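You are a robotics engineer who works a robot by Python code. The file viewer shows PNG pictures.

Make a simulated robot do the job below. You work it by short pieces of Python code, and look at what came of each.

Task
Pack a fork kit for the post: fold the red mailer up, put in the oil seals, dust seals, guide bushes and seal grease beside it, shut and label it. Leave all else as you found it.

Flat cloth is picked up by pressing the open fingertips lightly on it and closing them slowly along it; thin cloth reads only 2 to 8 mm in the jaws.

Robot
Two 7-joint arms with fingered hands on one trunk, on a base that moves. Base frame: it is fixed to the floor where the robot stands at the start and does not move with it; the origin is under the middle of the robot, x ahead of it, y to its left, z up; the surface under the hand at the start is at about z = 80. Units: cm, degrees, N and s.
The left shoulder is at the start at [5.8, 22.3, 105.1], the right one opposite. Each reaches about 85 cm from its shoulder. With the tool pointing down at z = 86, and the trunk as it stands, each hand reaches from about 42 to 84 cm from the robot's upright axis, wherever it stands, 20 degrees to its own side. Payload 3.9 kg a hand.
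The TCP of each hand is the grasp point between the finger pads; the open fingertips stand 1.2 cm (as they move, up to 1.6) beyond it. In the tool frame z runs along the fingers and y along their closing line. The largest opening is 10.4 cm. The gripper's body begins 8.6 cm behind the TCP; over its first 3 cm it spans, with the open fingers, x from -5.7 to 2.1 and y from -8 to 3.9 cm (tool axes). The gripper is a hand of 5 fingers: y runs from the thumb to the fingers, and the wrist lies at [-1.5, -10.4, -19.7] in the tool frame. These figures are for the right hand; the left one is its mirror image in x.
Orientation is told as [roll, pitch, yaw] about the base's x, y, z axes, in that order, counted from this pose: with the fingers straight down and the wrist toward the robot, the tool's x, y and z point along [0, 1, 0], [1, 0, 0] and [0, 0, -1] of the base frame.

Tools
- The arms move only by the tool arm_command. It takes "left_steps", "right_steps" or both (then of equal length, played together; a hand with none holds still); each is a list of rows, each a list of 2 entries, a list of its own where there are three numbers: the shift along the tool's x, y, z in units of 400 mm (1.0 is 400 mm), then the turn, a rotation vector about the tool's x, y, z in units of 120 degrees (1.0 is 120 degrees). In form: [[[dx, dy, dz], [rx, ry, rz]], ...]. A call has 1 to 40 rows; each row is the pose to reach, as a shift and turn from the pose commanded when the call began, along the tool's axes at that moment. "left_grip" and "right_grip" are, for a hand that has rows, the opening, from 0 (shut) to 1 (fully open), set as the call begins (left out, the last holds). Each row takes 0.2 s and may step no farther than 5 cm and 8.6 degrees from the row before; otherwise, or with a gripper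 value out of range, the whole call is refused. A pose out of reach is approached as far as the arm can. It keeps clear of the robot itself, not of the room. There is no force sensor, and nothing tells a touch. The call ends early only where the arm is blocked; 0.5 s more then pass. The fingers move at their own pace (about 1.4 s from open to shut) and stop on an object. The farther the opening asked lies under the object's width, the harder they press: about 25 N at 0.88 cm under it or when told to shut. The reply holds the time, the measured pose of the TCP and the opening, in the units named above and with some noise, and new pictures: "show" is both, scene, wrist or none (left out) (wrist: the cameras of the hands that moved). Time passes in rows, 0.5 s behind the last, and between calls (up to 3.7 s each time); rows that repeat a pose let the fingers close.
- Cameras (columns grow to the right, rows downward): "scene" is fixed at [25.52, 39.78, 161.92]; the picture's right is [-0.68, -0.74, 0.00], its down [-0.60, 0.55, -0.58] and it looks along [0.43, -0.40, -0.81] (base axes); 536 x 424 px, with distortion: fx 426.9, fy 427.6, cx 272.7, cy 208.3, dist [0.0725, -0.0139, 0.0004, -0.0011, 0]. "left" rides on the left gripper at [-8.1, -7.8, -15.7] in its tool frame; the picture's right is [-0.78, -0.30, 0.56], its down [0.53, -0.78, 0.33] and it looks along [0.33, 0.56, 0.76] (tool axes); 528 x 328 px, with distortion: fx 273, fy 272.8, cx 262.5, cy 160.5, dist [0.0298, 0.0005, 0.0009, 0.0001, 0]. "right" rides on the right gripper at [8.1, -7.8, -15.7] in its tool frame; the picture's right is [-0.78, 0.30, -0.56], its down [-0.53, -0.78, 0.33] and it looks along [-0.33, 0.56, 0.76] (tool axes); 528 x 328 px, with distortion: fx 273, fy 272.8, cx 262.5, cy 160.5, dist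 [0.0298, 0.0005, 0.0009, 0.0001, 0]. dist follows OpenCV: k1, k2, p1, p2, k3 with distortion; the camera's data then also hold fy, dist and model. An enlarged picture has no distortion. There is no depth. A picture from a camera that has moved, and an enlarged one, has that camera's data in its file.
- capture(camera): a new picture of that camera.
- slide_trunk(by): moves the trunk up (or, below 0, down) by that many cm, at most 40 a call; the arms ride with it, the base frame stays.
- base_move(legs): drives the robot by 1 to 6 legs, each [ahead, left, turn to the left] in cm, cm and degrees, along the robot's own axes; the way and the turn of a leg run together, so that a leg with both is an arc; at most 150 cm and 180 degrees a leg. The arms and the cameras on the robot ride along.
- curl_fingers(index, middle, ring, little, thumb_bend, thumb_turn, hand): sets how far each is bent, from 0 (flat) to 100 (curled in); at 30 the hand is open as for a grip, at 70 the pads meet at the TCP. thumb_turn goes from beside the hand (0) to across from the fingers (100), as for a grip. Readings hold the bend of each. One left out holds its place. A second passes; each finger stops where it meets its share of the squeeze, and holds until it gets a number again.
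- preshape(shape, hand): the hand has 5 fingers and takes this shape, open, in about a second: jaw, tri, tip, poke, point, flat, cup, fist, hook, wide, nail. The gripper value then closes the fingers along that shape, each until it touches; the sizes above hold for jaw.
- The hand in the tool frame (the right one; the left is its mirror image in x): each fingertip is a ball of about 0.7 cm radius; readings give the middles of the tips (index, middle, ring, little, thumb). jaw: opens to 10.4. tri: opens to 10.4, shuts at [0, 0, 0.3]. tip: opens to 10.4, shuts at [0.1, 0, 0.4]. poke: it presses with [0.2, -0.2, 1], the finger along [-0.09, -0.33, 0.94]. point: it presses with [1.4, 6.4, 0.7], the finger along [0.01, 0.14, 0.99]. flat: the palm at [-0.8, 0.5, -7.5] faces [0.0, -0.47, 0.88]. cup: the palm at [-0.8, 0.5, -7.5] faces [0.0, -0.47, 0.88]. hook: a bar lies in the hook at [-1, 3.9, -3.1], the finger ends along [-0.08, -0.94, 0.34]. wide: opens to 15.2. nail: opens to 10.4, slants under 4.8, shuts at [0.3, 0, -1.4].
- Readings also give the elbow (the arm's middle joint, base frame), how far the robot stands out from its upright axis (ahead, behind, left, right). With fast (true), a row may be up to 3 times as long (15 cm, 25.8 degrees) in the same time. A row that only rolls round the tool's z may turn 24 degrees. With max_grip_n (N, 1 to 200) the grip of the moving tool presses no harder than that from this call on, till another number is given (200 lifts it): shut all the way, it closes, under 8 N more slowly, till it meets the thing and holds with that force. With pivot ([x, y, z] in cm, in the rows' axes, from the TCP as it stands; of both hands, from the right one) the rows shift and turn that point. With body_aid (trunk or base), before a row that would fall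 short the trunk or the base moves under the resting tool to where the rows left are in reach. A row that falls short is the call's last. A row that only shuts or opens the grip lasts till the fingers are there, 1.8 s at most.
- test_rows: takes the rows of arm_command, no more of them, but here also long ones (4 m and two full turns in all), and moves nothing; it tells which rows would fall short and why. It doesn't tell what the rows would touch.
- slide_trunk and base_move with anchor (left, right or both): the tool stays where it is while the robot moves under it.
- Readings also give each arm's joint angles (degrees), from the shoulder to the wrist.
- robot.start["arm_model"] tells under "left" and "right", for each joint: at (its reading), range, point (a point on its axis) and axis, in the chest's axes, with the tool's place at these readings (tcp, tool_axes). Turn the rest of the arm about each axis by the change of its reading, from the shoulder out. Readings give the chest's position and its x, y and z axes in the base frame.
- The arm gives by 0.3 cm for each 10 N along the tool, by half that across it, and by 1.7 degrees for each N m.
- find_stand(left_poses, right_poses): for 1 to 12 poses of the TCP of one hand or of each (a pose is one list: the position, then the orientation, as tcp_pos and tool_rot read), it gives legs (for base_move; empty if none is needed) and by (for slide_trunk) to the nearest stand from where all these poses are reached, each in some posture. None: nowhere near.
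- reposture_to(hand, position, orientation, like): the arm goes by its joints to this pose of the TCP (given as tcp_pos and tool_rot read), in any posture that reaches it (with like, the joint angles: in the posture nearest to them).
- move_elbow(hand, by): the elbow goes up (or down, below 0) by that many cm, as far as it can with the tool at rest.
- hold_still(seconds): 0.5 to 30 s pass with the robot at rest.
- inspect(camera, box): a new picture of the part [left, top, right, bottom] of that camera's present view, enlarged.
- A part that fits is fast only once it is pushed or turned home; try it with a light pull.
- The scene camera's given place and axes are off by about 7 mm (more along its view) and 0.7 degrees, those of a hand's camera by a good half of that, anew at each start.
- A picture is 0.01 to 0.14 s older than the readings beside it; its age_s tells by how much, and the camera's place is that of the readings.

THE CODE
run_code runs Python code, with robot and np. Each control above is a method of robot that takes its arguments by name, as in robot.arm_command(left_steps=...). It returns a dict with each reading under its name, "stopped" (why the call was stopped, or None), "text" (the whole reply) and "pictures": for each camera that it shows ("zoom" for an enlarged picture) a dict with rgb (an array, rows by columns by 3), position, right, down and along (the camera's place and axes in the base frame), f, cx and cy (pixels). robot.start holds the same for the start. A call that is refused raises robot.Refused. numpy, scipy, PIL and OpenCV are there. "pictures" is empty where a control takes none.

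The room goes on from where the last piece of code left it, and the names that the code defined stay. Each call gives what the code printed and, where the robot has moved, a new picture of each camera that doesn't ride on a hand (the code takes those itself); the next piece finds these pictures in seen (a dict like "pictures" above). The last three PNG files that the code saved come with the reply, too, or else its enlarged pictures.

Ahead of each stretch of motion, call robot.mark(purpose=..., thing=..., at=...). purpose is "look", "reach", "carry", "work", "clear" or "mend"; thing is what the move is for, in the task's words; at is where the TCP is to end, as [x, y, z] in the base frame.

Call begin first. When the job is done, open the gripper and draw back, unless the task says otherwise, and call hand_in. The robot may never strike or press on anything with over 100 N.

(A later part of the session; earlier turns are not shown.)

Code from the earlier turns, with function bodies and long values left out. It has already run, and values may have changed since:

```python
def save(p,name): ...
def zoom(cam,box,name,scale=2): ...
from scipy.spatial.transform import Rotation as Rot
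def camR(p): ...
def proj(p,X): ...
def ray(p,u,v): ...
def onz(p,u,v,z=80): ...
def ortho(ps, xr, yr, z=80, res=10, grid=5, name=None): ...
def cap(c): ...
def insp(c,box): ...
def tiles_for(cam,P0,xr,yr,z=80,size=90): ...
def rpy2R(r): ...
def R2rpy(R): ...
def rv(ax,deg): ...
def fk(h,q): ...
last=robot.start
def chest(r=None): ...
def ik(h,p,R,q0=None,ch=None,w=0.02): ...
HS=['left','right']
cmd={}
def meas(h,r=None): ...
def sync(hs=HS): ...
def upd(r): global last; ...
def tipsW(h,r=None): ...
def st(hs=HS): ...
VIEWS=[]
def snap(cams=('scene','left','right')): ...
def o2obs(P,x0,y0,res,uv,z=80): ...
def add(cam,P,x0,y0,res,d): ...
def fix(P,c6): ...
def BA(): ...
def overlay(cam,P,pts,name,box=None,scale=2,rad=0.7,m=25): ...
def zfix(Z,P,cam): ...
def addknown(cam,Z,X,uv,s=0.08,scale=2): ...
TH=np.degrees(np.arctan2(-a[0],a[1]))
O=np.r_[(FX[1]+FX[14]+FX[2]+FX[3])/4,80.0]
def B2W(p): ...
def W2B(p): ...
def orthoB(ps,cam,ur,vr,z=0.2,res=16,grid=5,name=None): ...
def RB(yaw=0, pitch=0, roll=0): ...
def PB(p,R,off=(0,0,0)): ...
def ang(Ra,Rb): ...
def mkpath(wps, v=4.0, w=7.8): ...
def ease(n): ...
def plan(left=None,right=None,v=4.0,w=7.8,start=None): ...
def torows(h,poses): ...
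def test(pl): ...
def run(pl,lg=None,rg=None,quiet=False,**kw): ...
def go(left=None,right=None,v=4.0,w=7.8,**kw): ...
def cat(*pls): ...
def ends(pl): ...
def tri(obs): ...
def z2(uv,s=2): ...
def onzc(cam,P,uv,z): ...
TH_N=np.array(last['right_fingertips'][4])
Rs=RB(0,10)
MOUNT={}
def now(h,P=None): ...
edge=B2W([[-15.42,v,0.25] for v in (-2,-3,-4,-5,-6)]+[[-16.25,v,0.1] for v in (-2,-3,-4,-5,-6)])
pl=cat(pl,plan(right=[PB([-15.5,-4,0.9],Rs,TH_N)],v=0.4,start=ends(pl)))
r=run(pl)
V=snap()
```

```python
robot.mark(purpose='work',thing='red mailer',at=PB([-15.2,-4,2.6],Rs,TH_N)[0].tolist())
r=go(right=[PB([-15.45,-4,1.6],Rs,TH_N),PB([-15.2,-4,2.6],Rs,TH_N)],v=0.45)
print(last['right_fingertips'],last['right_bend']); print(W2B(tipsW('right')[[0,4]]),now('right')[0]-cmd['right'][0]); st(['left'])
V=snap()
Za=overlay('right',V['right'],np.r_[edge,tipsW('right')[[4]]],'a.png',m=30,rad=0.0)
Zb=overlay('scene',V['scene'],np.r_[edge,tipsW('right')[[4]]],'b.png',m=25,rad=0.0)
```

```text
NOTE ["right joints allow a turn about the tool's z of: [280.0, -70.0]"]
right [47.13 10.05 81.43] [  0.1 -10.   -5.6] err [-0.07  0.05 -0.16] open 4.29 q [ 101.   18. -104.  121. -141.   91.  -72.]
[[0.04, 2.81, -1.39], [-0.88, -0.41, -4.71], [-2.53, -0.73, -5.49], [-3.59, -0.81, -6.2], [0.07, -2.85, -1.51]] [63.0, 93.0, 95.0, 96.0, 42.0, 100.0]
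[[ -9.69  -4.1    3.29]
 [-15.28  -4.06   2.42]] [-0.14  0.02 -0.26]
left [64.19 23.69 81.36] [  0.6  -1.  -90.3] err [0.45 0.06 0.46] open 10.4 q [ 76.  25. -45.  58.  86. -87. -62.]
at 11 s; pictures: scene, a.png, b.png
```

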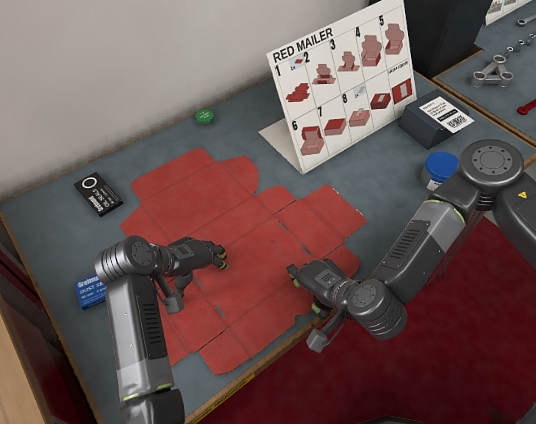

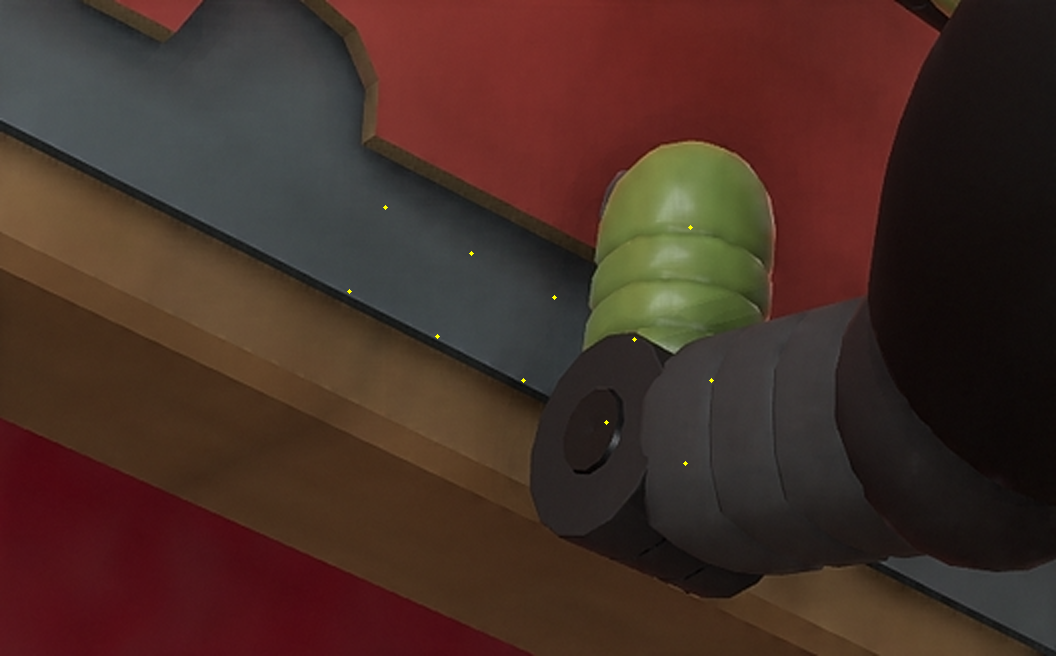

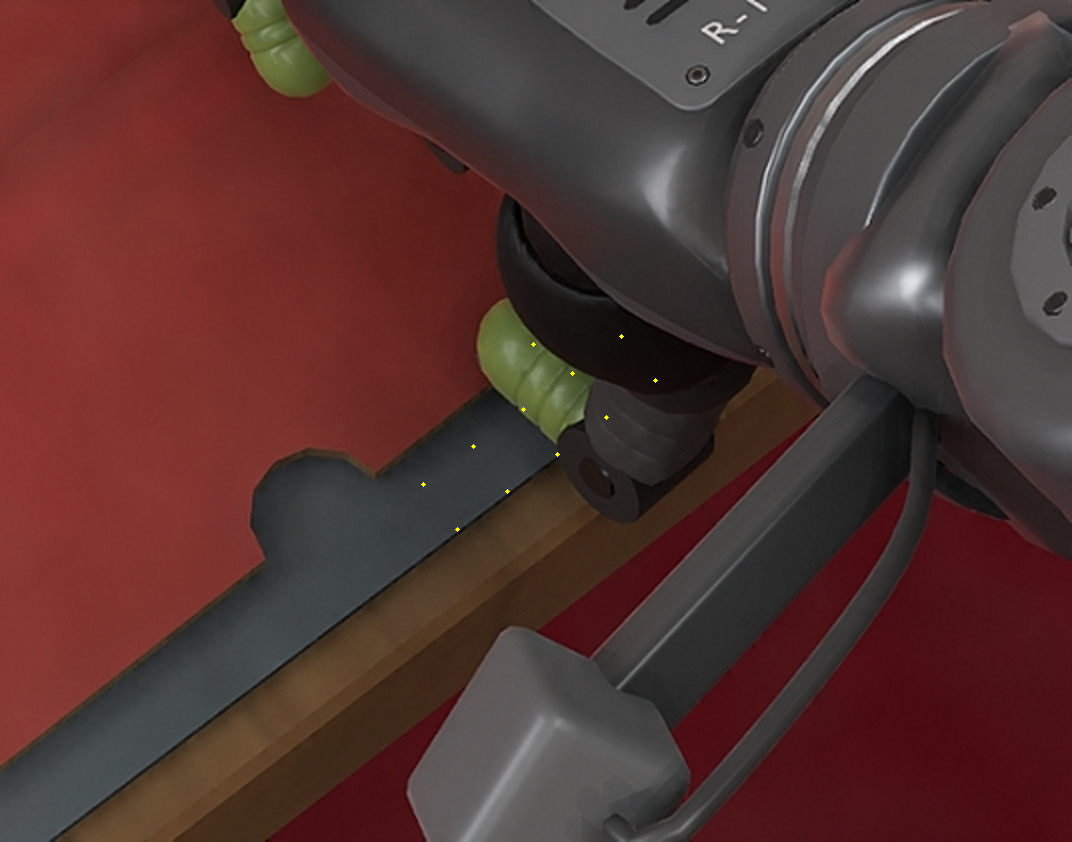

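```python
X,e=tri([('right',Za,z2((373,137))),('scene',Zb,z2((376,474)))]); print(W2B(X),e)
X,e=tri([('right',Za,z2((168,32))),('scene',Zb,z2((264,558)))]); print(W2B(X),e)
TS=tiles_for('scene',V['scene'],(40,100),(-18,45))
orthoB([V['scene']]+TS,'scene',(-20,40),(-30,30),z=0,res=20,name='a.png');
zoom('right',[0,100,260,260],'b.png');zoom('scene',[180,300,300,390],'c.png');
```

```text
[-14.89  -1.54   0.35] [0.05, 0.05]
[-14.81   0.61   0.06] [0.03, 0.03]
at 11 s; pictures: a.png, b.png, c.png
```

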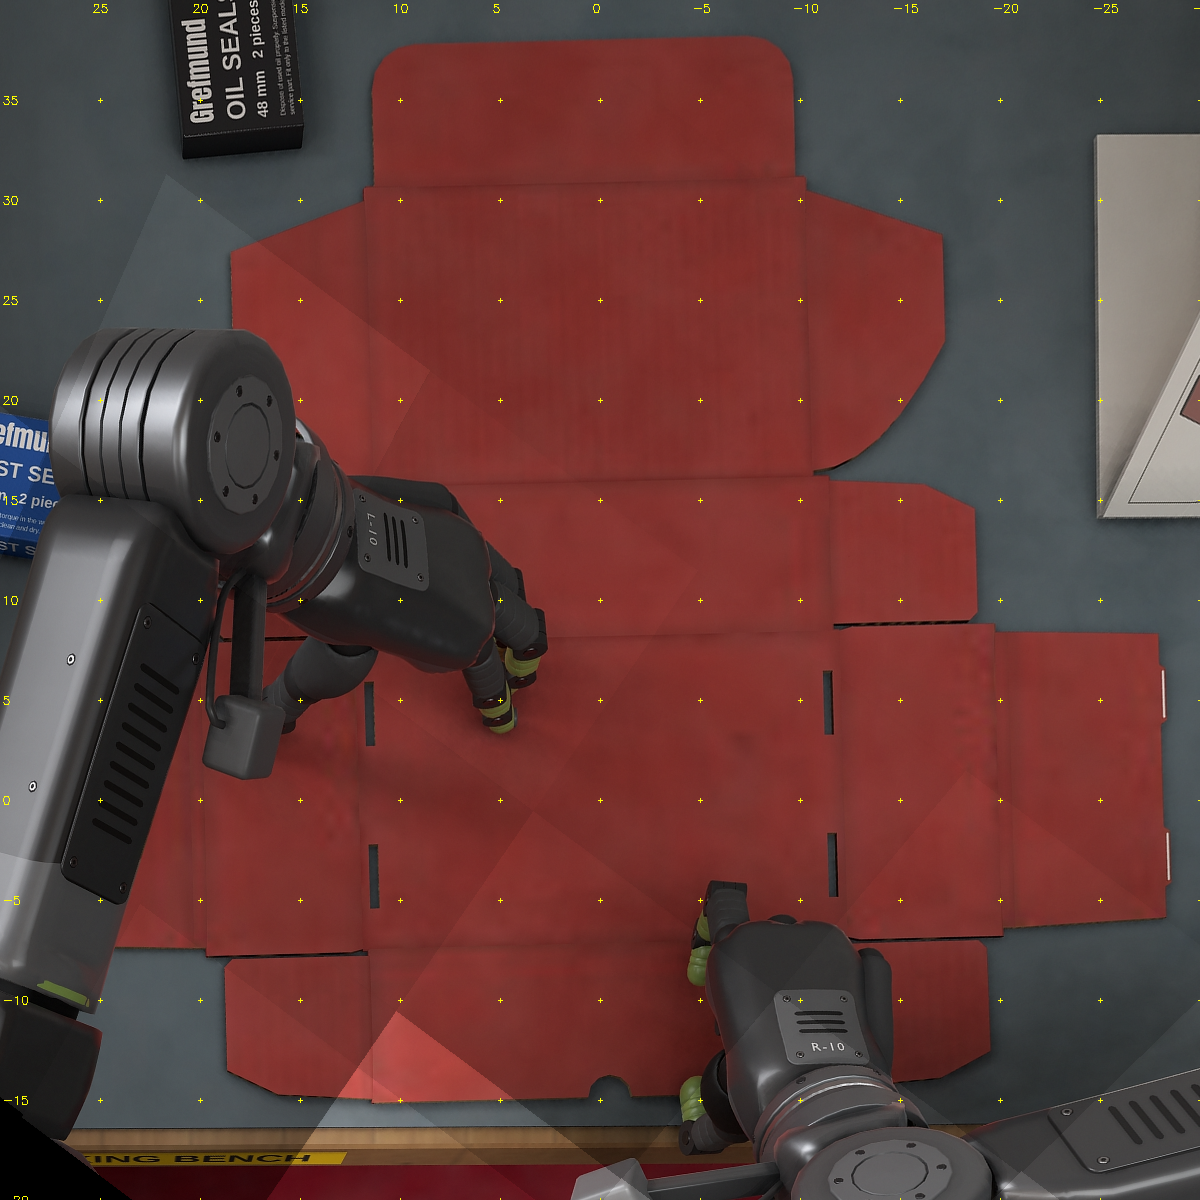

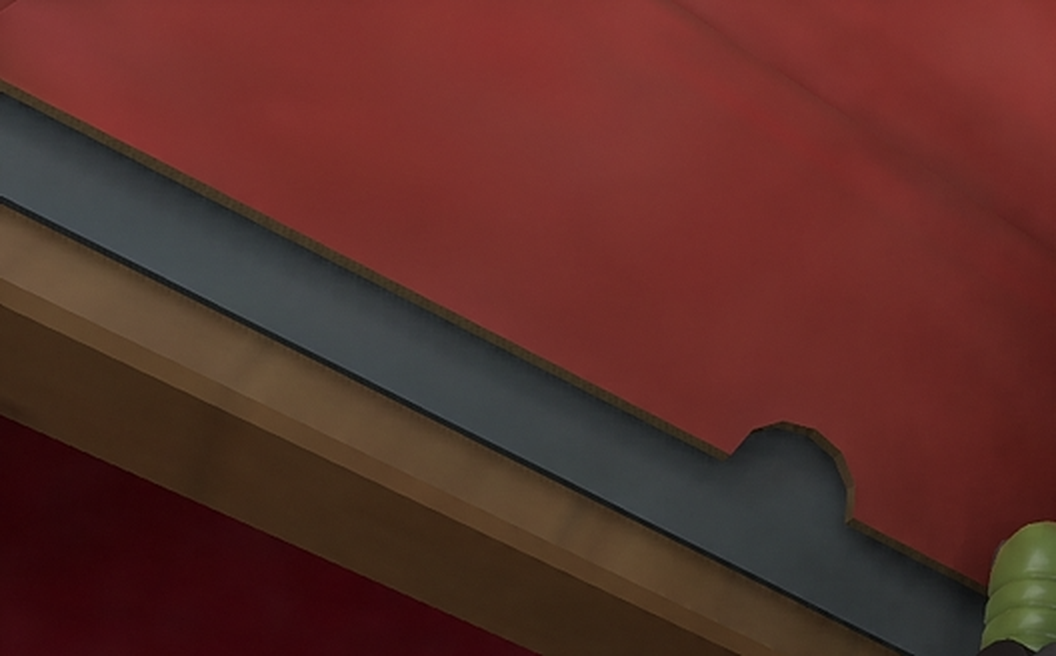

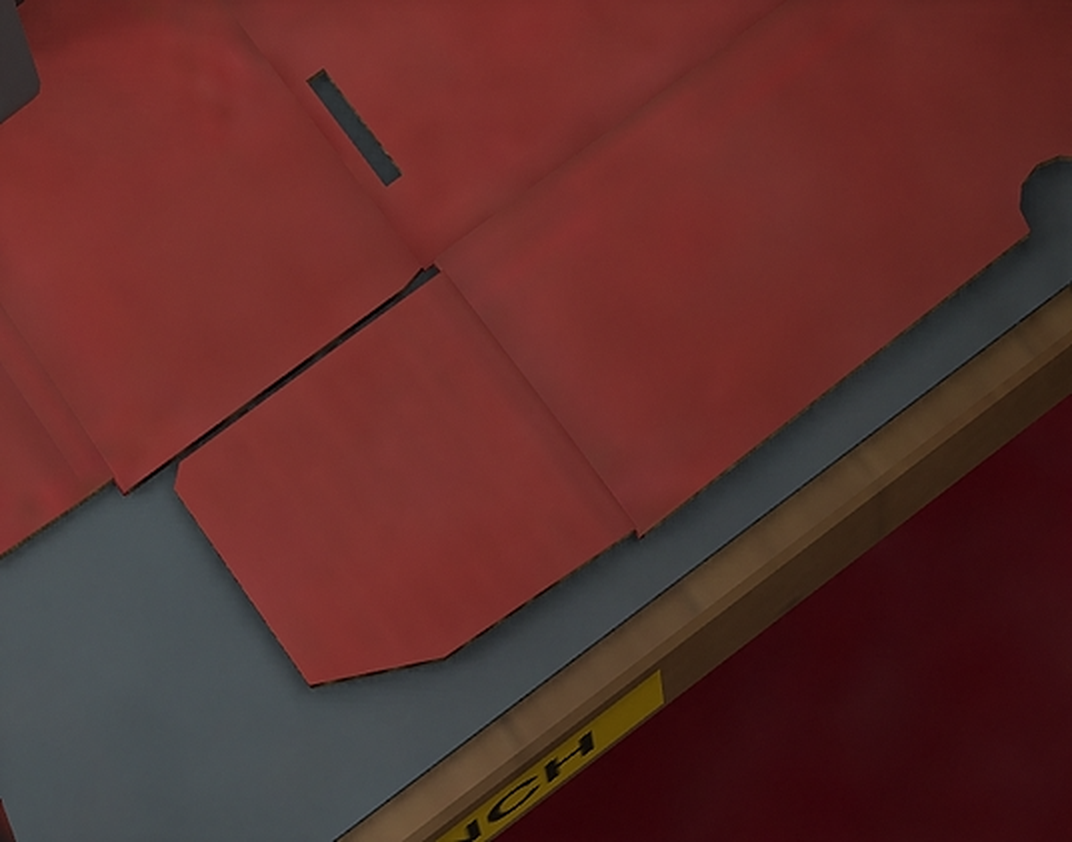

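```python
O_init,TH_init=O.copy(),TH
def setbox(du,dv,dth):
    global O,TH
    O=B2W([du,dv,0]); TH=TH+dth; print('box',O,TH)
setbox(0.51,-0.03,1.4)
Rs=RB(0,10)
def thumb_for_edge(th,r=7.7,v=-3.3):
    # thumb reading when the wall edge sits in the groove (0.3 ahead, 0.72 below the tip's middle)
    t=np.radians(th); return [-7.7-r*np.cos(t)-0.3,v,r*np.sin(t)+0.72]
robot.mark(purpose='work',thing='red mailer',at=PB(thumb_for_edge(45,7.1),Rs,TH_N)[0].tolist())
pl=plan(right=[PB([-16.6,-3.3,1.9],Rs,TH_N),PB([-16.75,-3.3,0.7],Rs,TH_N)],v=1.0)
pl=cat(pl,plan(right=[PB([-15.4,-3.3,0.7],Rs,TH_N)],v=0.5,start=ends(pl)))
pl=cat(pl,plan(right=[PB(thumb_for_edge(a,7.4-0.3*a/45),Rs,TH_N) for a in (7,15,25,35,45)],v=0.7,start=ends(pl)))
import builtins
_run=run
def run(pl,lg=None,rg=None,quiet=False,**kw):
    n=len(next(iter(pl.values())))
    for i in range(0,n,40):
        a={h+'_steps':torows(h,pl[h][i:i+40]) for h in pl}
        if lg is not None: a['left_grip']=lg
        if rg is not None: a['right_grip']=rg
        r=upd(robot.arm_command(**a,**kw))
        if r.get('stopped'):
            print(r['text']); sync(list(pl)); return r
        for h in pl: cmd[h]=pl[h][min(n,i+40)-1]
        extra=[l for l in r['text'].split('\n') if not any(l.startswith(k) for k in ('clock','left_','right_','trunk travel','robot x','stands out','chest ','left joints allow','right joints allow'))]
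        if extra: print('NOTE',extra)
    if not quiet: st(list(pl))
    return r
r=run(pl)
print(last['right_fingertips'],last['right_bend']); print(W2B(tipsW('right')[[0,4]]),now('right')[0]-cmd['right'][0]); st(['left'])
V=snap()
Za=overlay('right',V['right'],tipsW('right')[[0,4]],'a.png',m=70,rad=0.0)
Zb=overlay('scene',V['scene'],tipsW('right')[[4]],'b.png',m=70,rad=0.0)
```

```text
box [60.19 12.89 80.  ] -4.187230157075129
right [49.86 10.25 84.55] [ 0.2 -9.9 -4.4] err [-0.15  0.1  -0.18] open 4.21 q [ 104.   18. -101.  116. -137.   88.  -78.]
[[0.04, 2.81, -1.39], [-0.88, -0.41, -4.71], [-2.53, -0.73, -5.49], [-3.59, -0.81, -6.2], [0.17, -2.91, -1.55]] [63.0, 93.0, 95.0, 96.0, 41.0, 100.0]
[[ -7.58  -3.37   6.4 ]
 [-13.24  -3.22   5.58]] [-0.03  0.04 -0.23]
left [64.23 23.77 81.35] [  0.5  -1.  -90.6] err [0.49 0.14 0.45] open 10.4 q [ 76.  25. -45.  58.  86. -87. -62.]
at 14 s; pictures: scene, a.png, b.png
```

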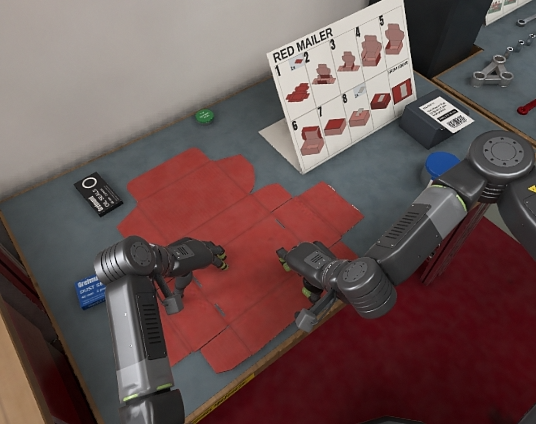

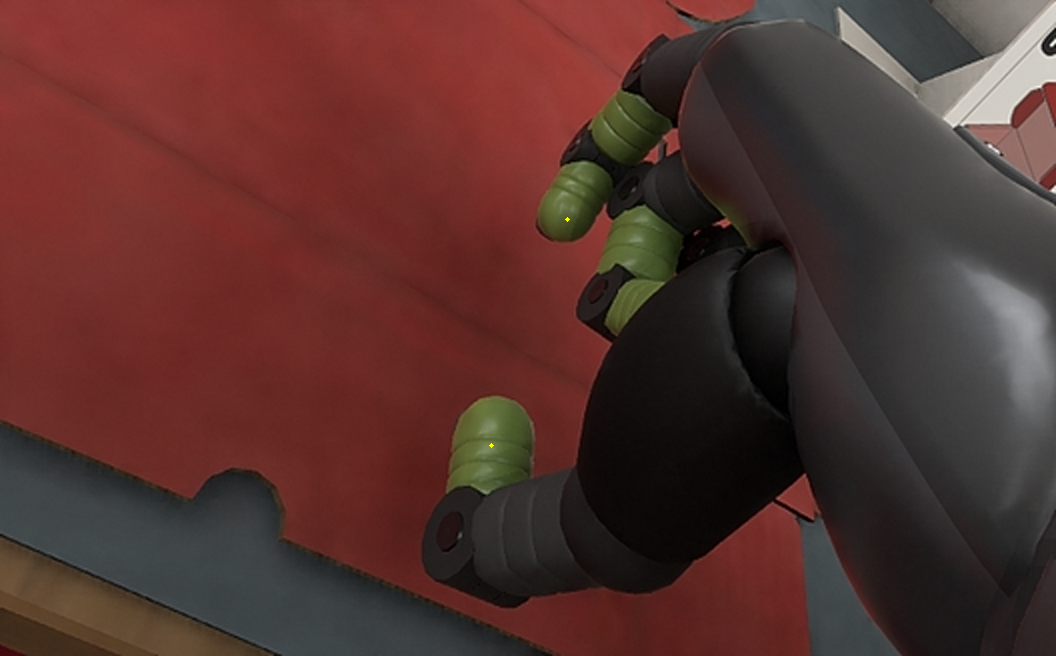

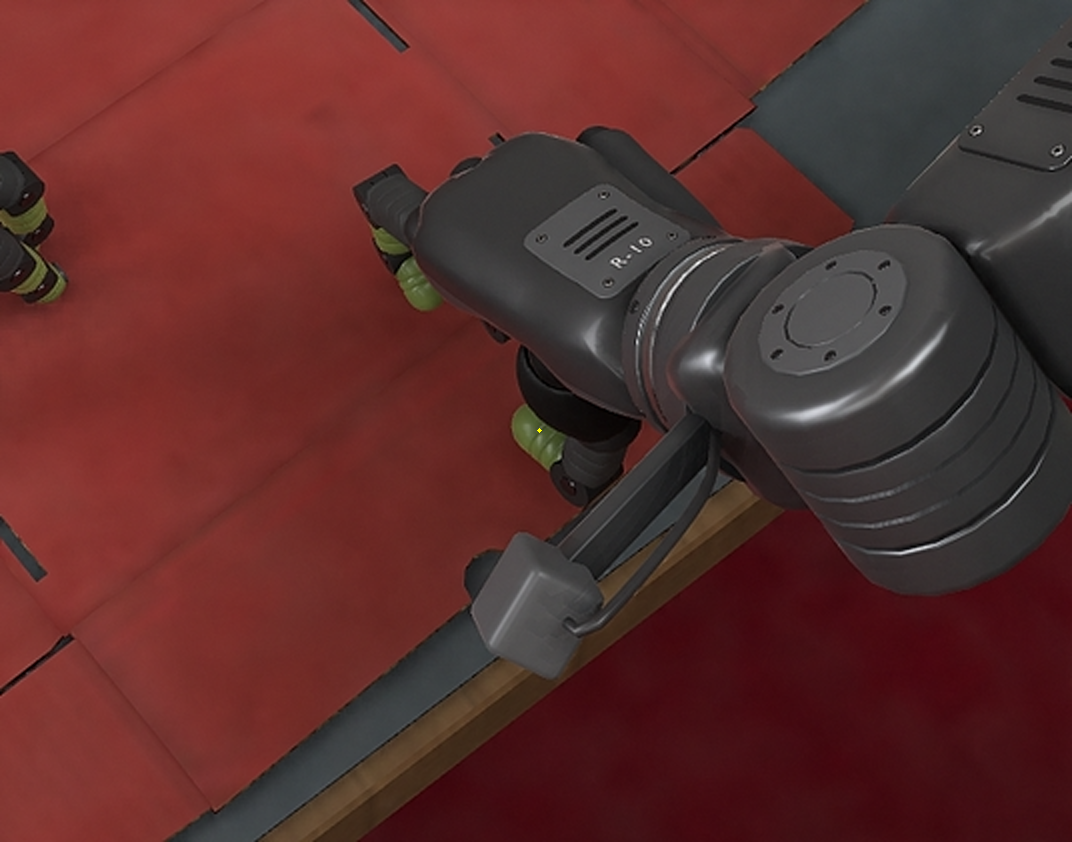

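```python
def topview(name='a.png',ur=(-20,40),vr=(-30,30),z=0.1,res=20):
    S=cap('scene'); c=B2W([[u,v,0] for u in ur for v in vr])
    T=tiles_for('scene',S,(c[:,0].min(),c[:,0].max()),(c[:,1].min(),c[:,1].max()),z=80+z)
    return orthoB([S]+T,'scene',ur,vr,z=z,res=res,name=name)
topview(); zoom('right',[0,100,260,260],'b.png'); print(last['left_fingertips'],W2B(tipsW('left')))
```

```text
[[-0.63, 5.78, 0.31], [1.17, 5.91, 0.37], [2.82, 6.01, 0.05], [4.32, 5.69, -1.92], [-0.01, -5.96, 0.23]] [[ 2.97  5.33  1.14]
 [ 4.77  5.31  1.09]
 [ 6.42  5.32  1.43]
 [ 7.88  5.77  3.41]
 [ 2.85 17.08  1.02]]
at 14 s; pictures: a.png, b.png
```

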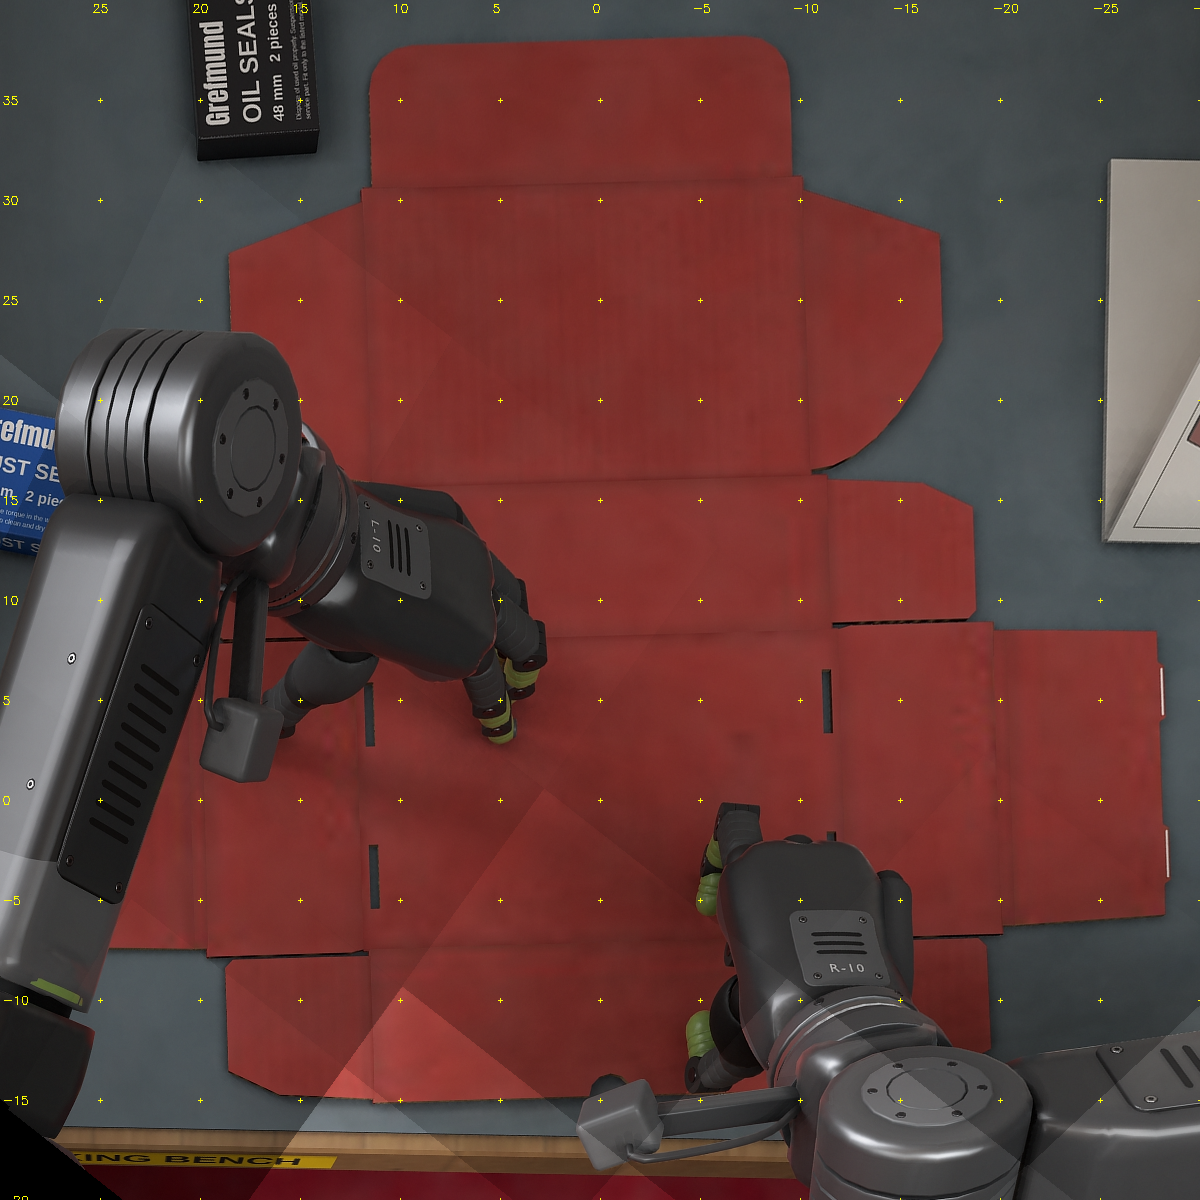

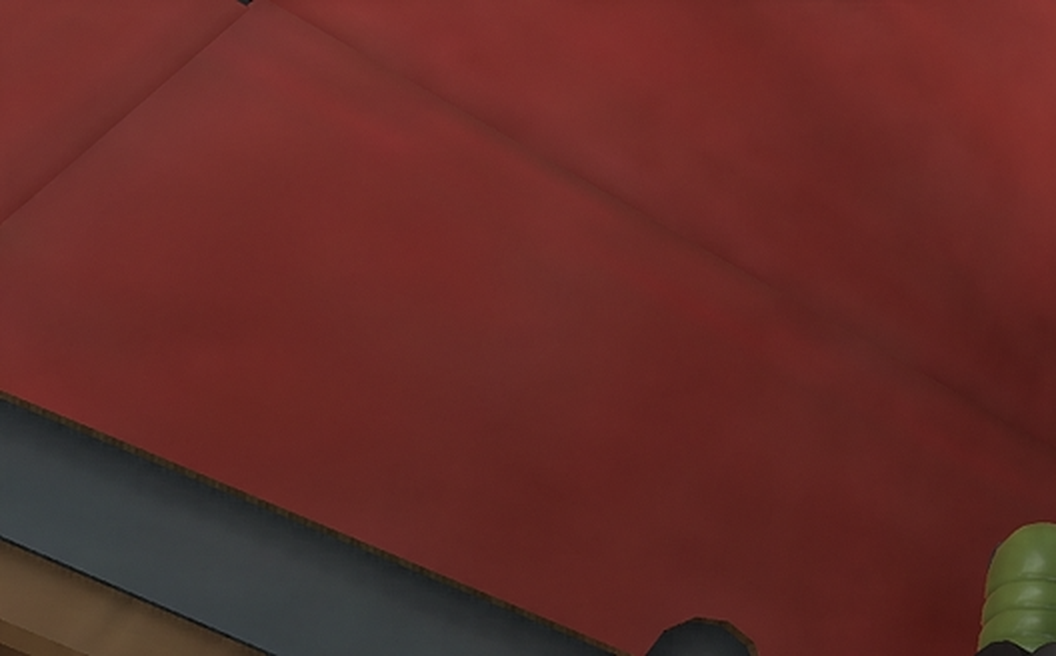

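```python
setbox(0.57,-0.03,1.6)
Rs=RB(0,6)
pL,RL=cmd['left']; tb=np.array([0,-5.9,0.9]); RL2=RL@rv([1,0,0],1.8); pL2=pL+RL@tb-RL2@tb
print(pL2-pL)
robot.mark(purpose='mend',thing='red mailer',at=PB([-16.9,-2.5,0.35],Rs,TH_N)[0].tolist())
r=go(left=[(pL2,RL2)],right=[PB([-16.2,-2.5,3.0],Rs,TH_N),PB([-16.9,-2.5,1.4],Rs,TH_N),PB([-16.9,-2.5,0.35],Rs,TH_N)],v=1.6)
print(last['right_fingertips'],last['right_bend']); print(W2B(tipsW('right')[[0,4]]),now('right')[0]-cmd['right'][0]); print(last['left_fingertips'],W2B(tipsW('left')))
V=snap()
edge=B2W([[-15.42,v,0.1] for v in (0,-1,-2,-3,-4,-5)])
Za=overlay('right',V['right'],np.r_[edge,tipsW('right')[[4]]],'a.png',m=30,rad=0.0)
```

```text
box [60.76 12.82 80.  ] -2.5872301570751293
[-0.   -0.03 -0.19]
left [64.12 23.82 81.44] [  0.6   0.4 -90.7] err [0.38 0.22 0.73] open 10.34 q [ 76.  24. -46.  58.  86. -87. -62.]
right [46.59 11.09 79.55] [ 0.2 -6.3 -2.7] err [-0.15  0.32  0.42] open 4.22 q [  99.   17. -104.  118. -140.   87.  -74.]
[[0.04, 2.81, -1.39], [-0.88, -0.41, -4.71], [-2.53, -0.73, -5.49], [-3.59, -0.81, -6.2], [-0.02, -2.77, -1.58]] [63.0, 93.0, 95.0, 96.0, 42.0, 100.0]
[[-11.43  -2.34   1.24]
 [-17.    -2.39   0.82]] [-0.1   0.33  0.32]
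[[-0.63, 5.78, 0.31], [1.26, 5.99, 0.36], [2.82, 6.01, 0.05], [4.32, 5.69, -1.92], [-0.01, -5.96, 0.23]] [[ 2.43  5.34  1.08]
 [ 4.32  5.2   1.05]
 [ 5.88  5.22  1.38]
 [ 7.35  5.58  3.37]
 [ 2.66 17.1   1.25]]
at 16 s; pictures: scene, a.png
```

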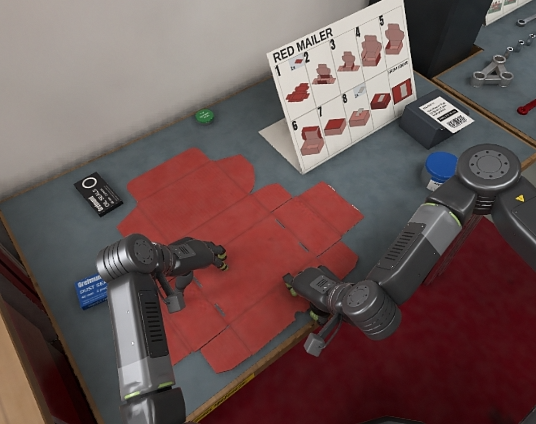

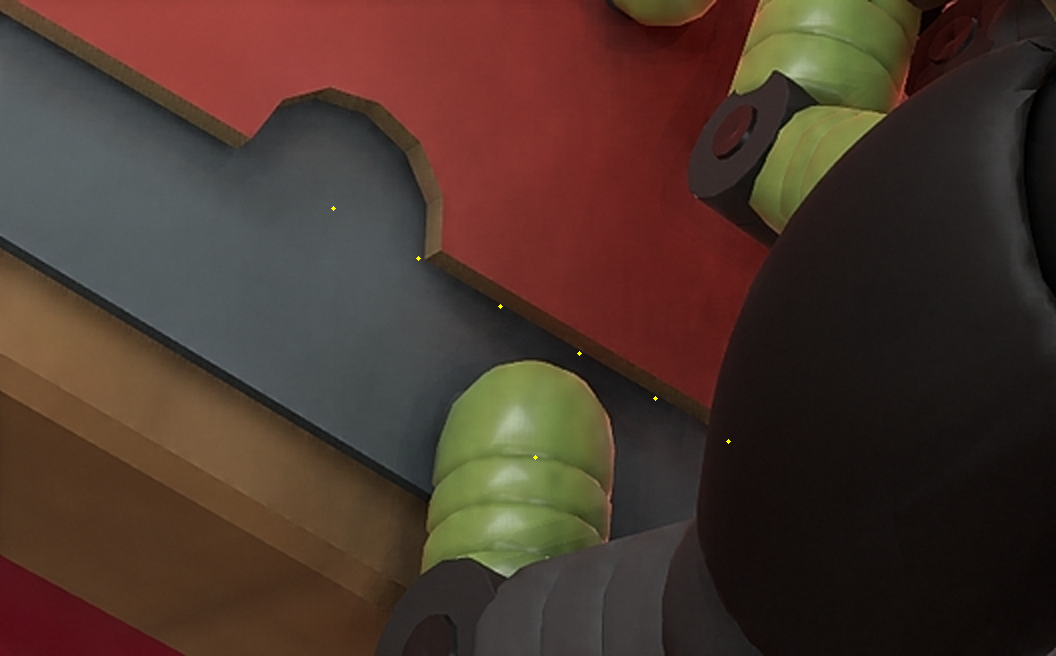

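```python
robot.mark(purpose='work',thing='red mailer',at=PB([-15.7,-2.5,0.35],Rs,TH_N)[0].tolist())
r=go(right=[PB([-15.7,-2.5,0.35],Rs,TH_N)],v=0.4)
print(last['right_fingertips'],last['right_bend']); print(W2B(tipsW('right')[[0,4]]),now('right')[0]-cmd['right'][0]); st(['left'])
V=snap()
Za=overlay('right',V['right'],np.r_[edge,tipsW('right')[[4]]],'a.png',m=30,rad=0.0)
Zb=overlay('scene',V['scene'],np.r_[edge,tipsW('right')[[4]]],'b.png',m=25,rad=0.0)
```

```text
right [47.56 10.9  79.51] [ 0.4 -5.8 -2.7] err [-0.37  0.18  0.38] open 4.21 q [ 100.   18. -104.  116. -139.   85.  -76.]
[[0.04, 2.81, -1.39], [-0.88, -0.41, -4.71], [-2.53, -0.73, -5.49], [-3.59, -0.81, -6.2], [0.24, -2.93, -1.5]] [63.0, 93.0, 95.0, 96.0, 41.0, 100.0]
[[-10.44  -2.49   1.18]
 [-16.16  -2.28   0.71]] [-0.21  0.11  0.4 ]
left [64.07 23.77 81.45] [  0.7   0.3 -90.6] err [0.33 0.17 0.74] open 10.39 q [ 77.  24. -46.  58.  86. -87. -62.]
at 17 s; pictures: scene, a.png, b.png
```

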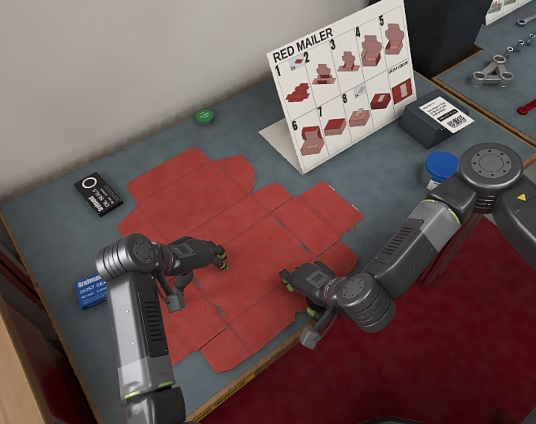

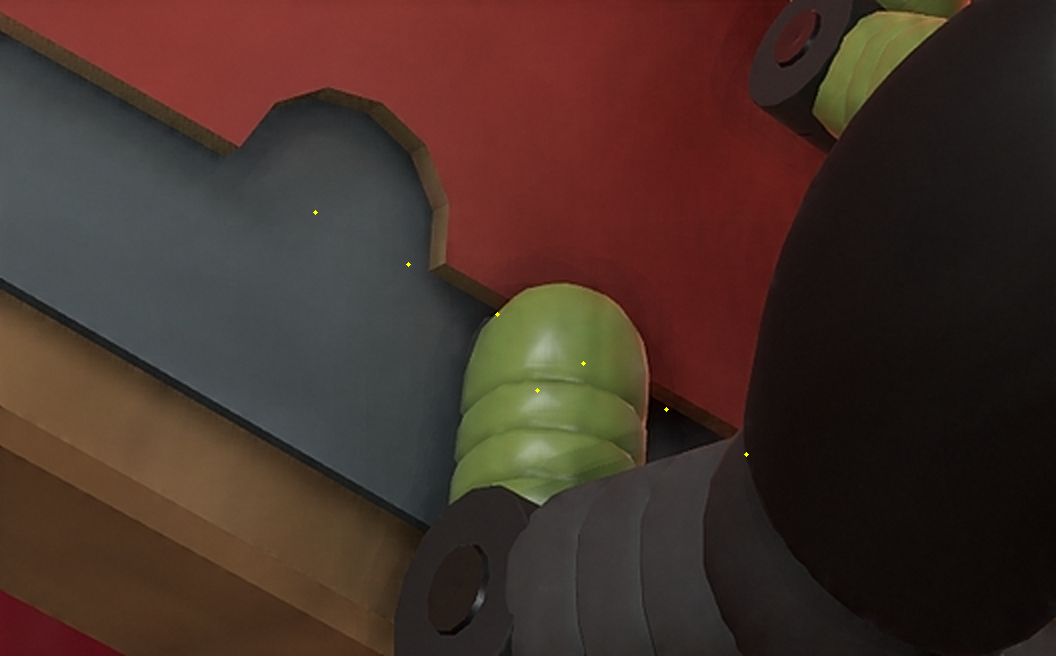

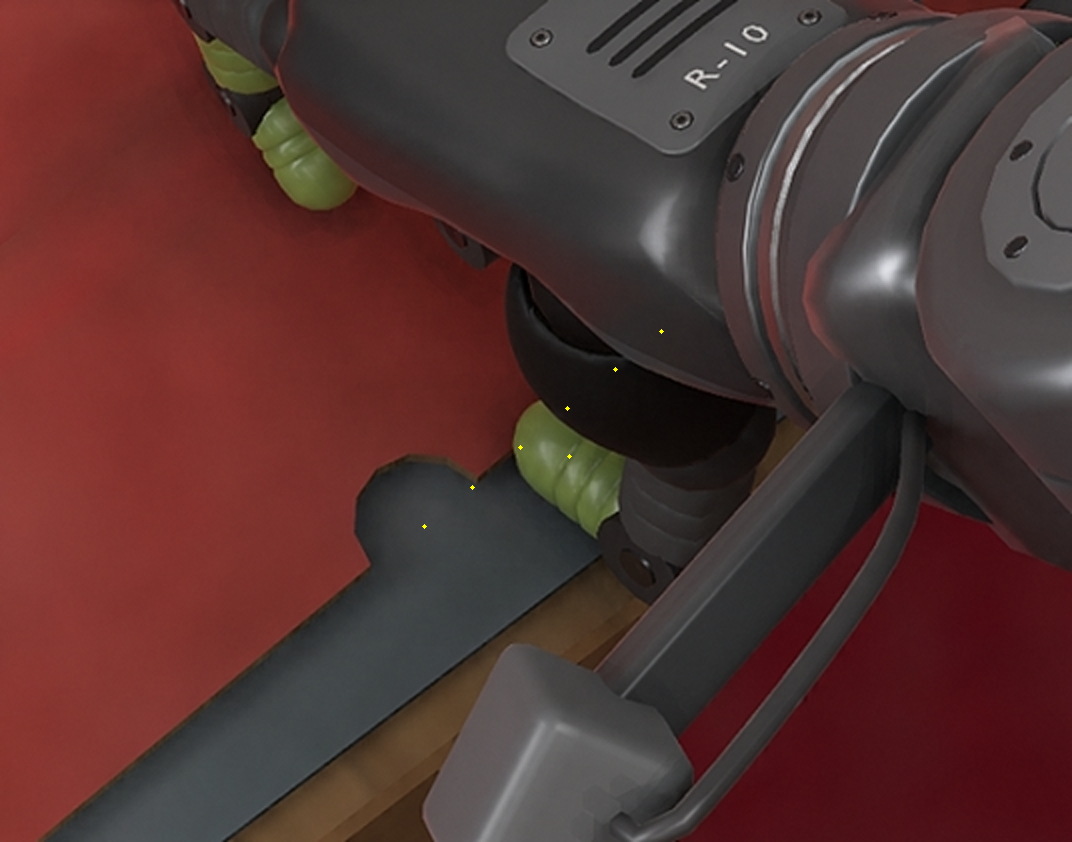

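```python
robot.mark(purpose='work',thing='red mailer',at=PB(thumb_for_edge(25,7.45,-2.5),Rs,TH_N)[0].tolist())
r=go(right=[PB([-15.55,-2.5,0.8],Rs,TH_N)]+[PB(thumb_for_edge(a,7.5-0.05*a/25,-2.5),Rs,TH_N) for a in (8,16,25)],v=0.6)
print(last['right_fingertips'],last['right_bend']); print(W2B(tipsW('right')[[0,4]]),now('right')[0]-cmd['right'][0]); st(['left'])
V=snap()
Za=overlay('right',V['right'],np.r_[edge,tipsW('right')[[4]]],'a.png',m=40,rad=0.0)
Zb=overlay('scene',V['scene'],np.r_[edge,tipsW('right')[[4]]],'b.png',m=35,rad=0.0)
```

```text
right [48.76 10.7  82.62] [ 0.1 -6.1 -2.7] err [-0.12  0.02 -0.02] open 4.27 q [ 103.   18. -101.  116. -135.   85.  -79.]
[[0.04, 2.81, -1.39], [-0.88, -0.41, -4.71], [-2.53, -0.73, -5.49], [-3.59, -0.81, -6.2], [0.11, -2.94, -1.45]] [63.0, 93.0, 95.0, 96.0, 42.0, 100.0]
[[ -9.24  -2.63   4.3 ]
 [-14.97  -2.55   3.75]] [-0.12  0.24 -0.07]
left [64.21 23.69 81.53] [  0.5   0.1 -90.6] err [0.47 0.09 0.82] open 10.39 q [ 76.  24. -46.  58.  86. -87. -62.]
at 19 s; pictures: scene, a.png, b.png
```

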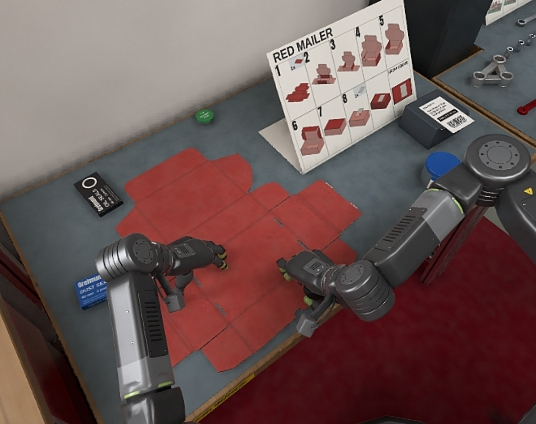

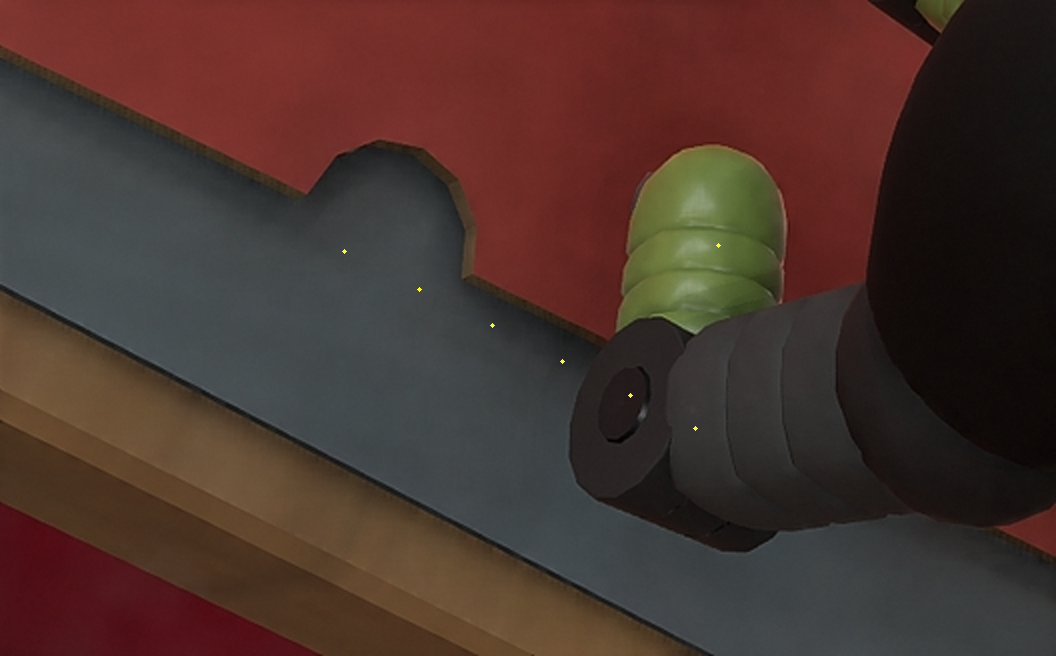

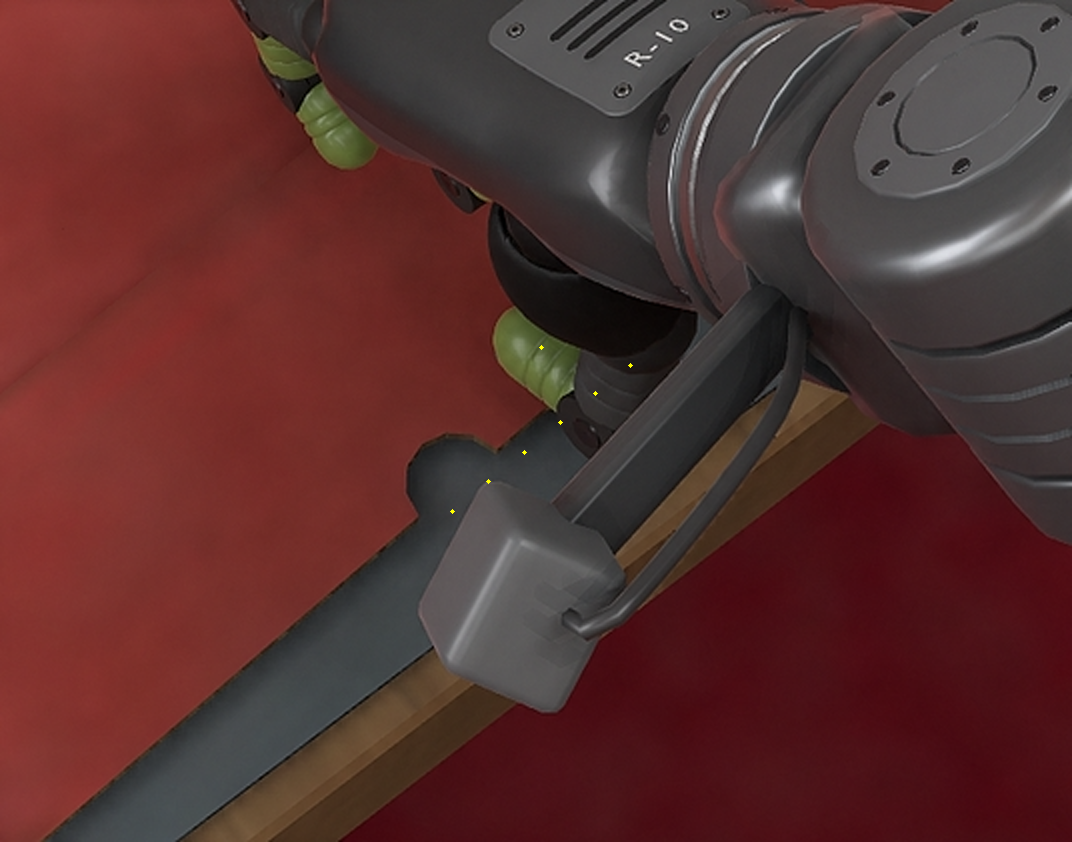

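```python
topview(); zoom('right',[0,100,260,260],'b.png'); zoom('left',[250,0,528,200],'c.png')
```

```text
at 19 s; pictures: a.png, b.png, c.png
```

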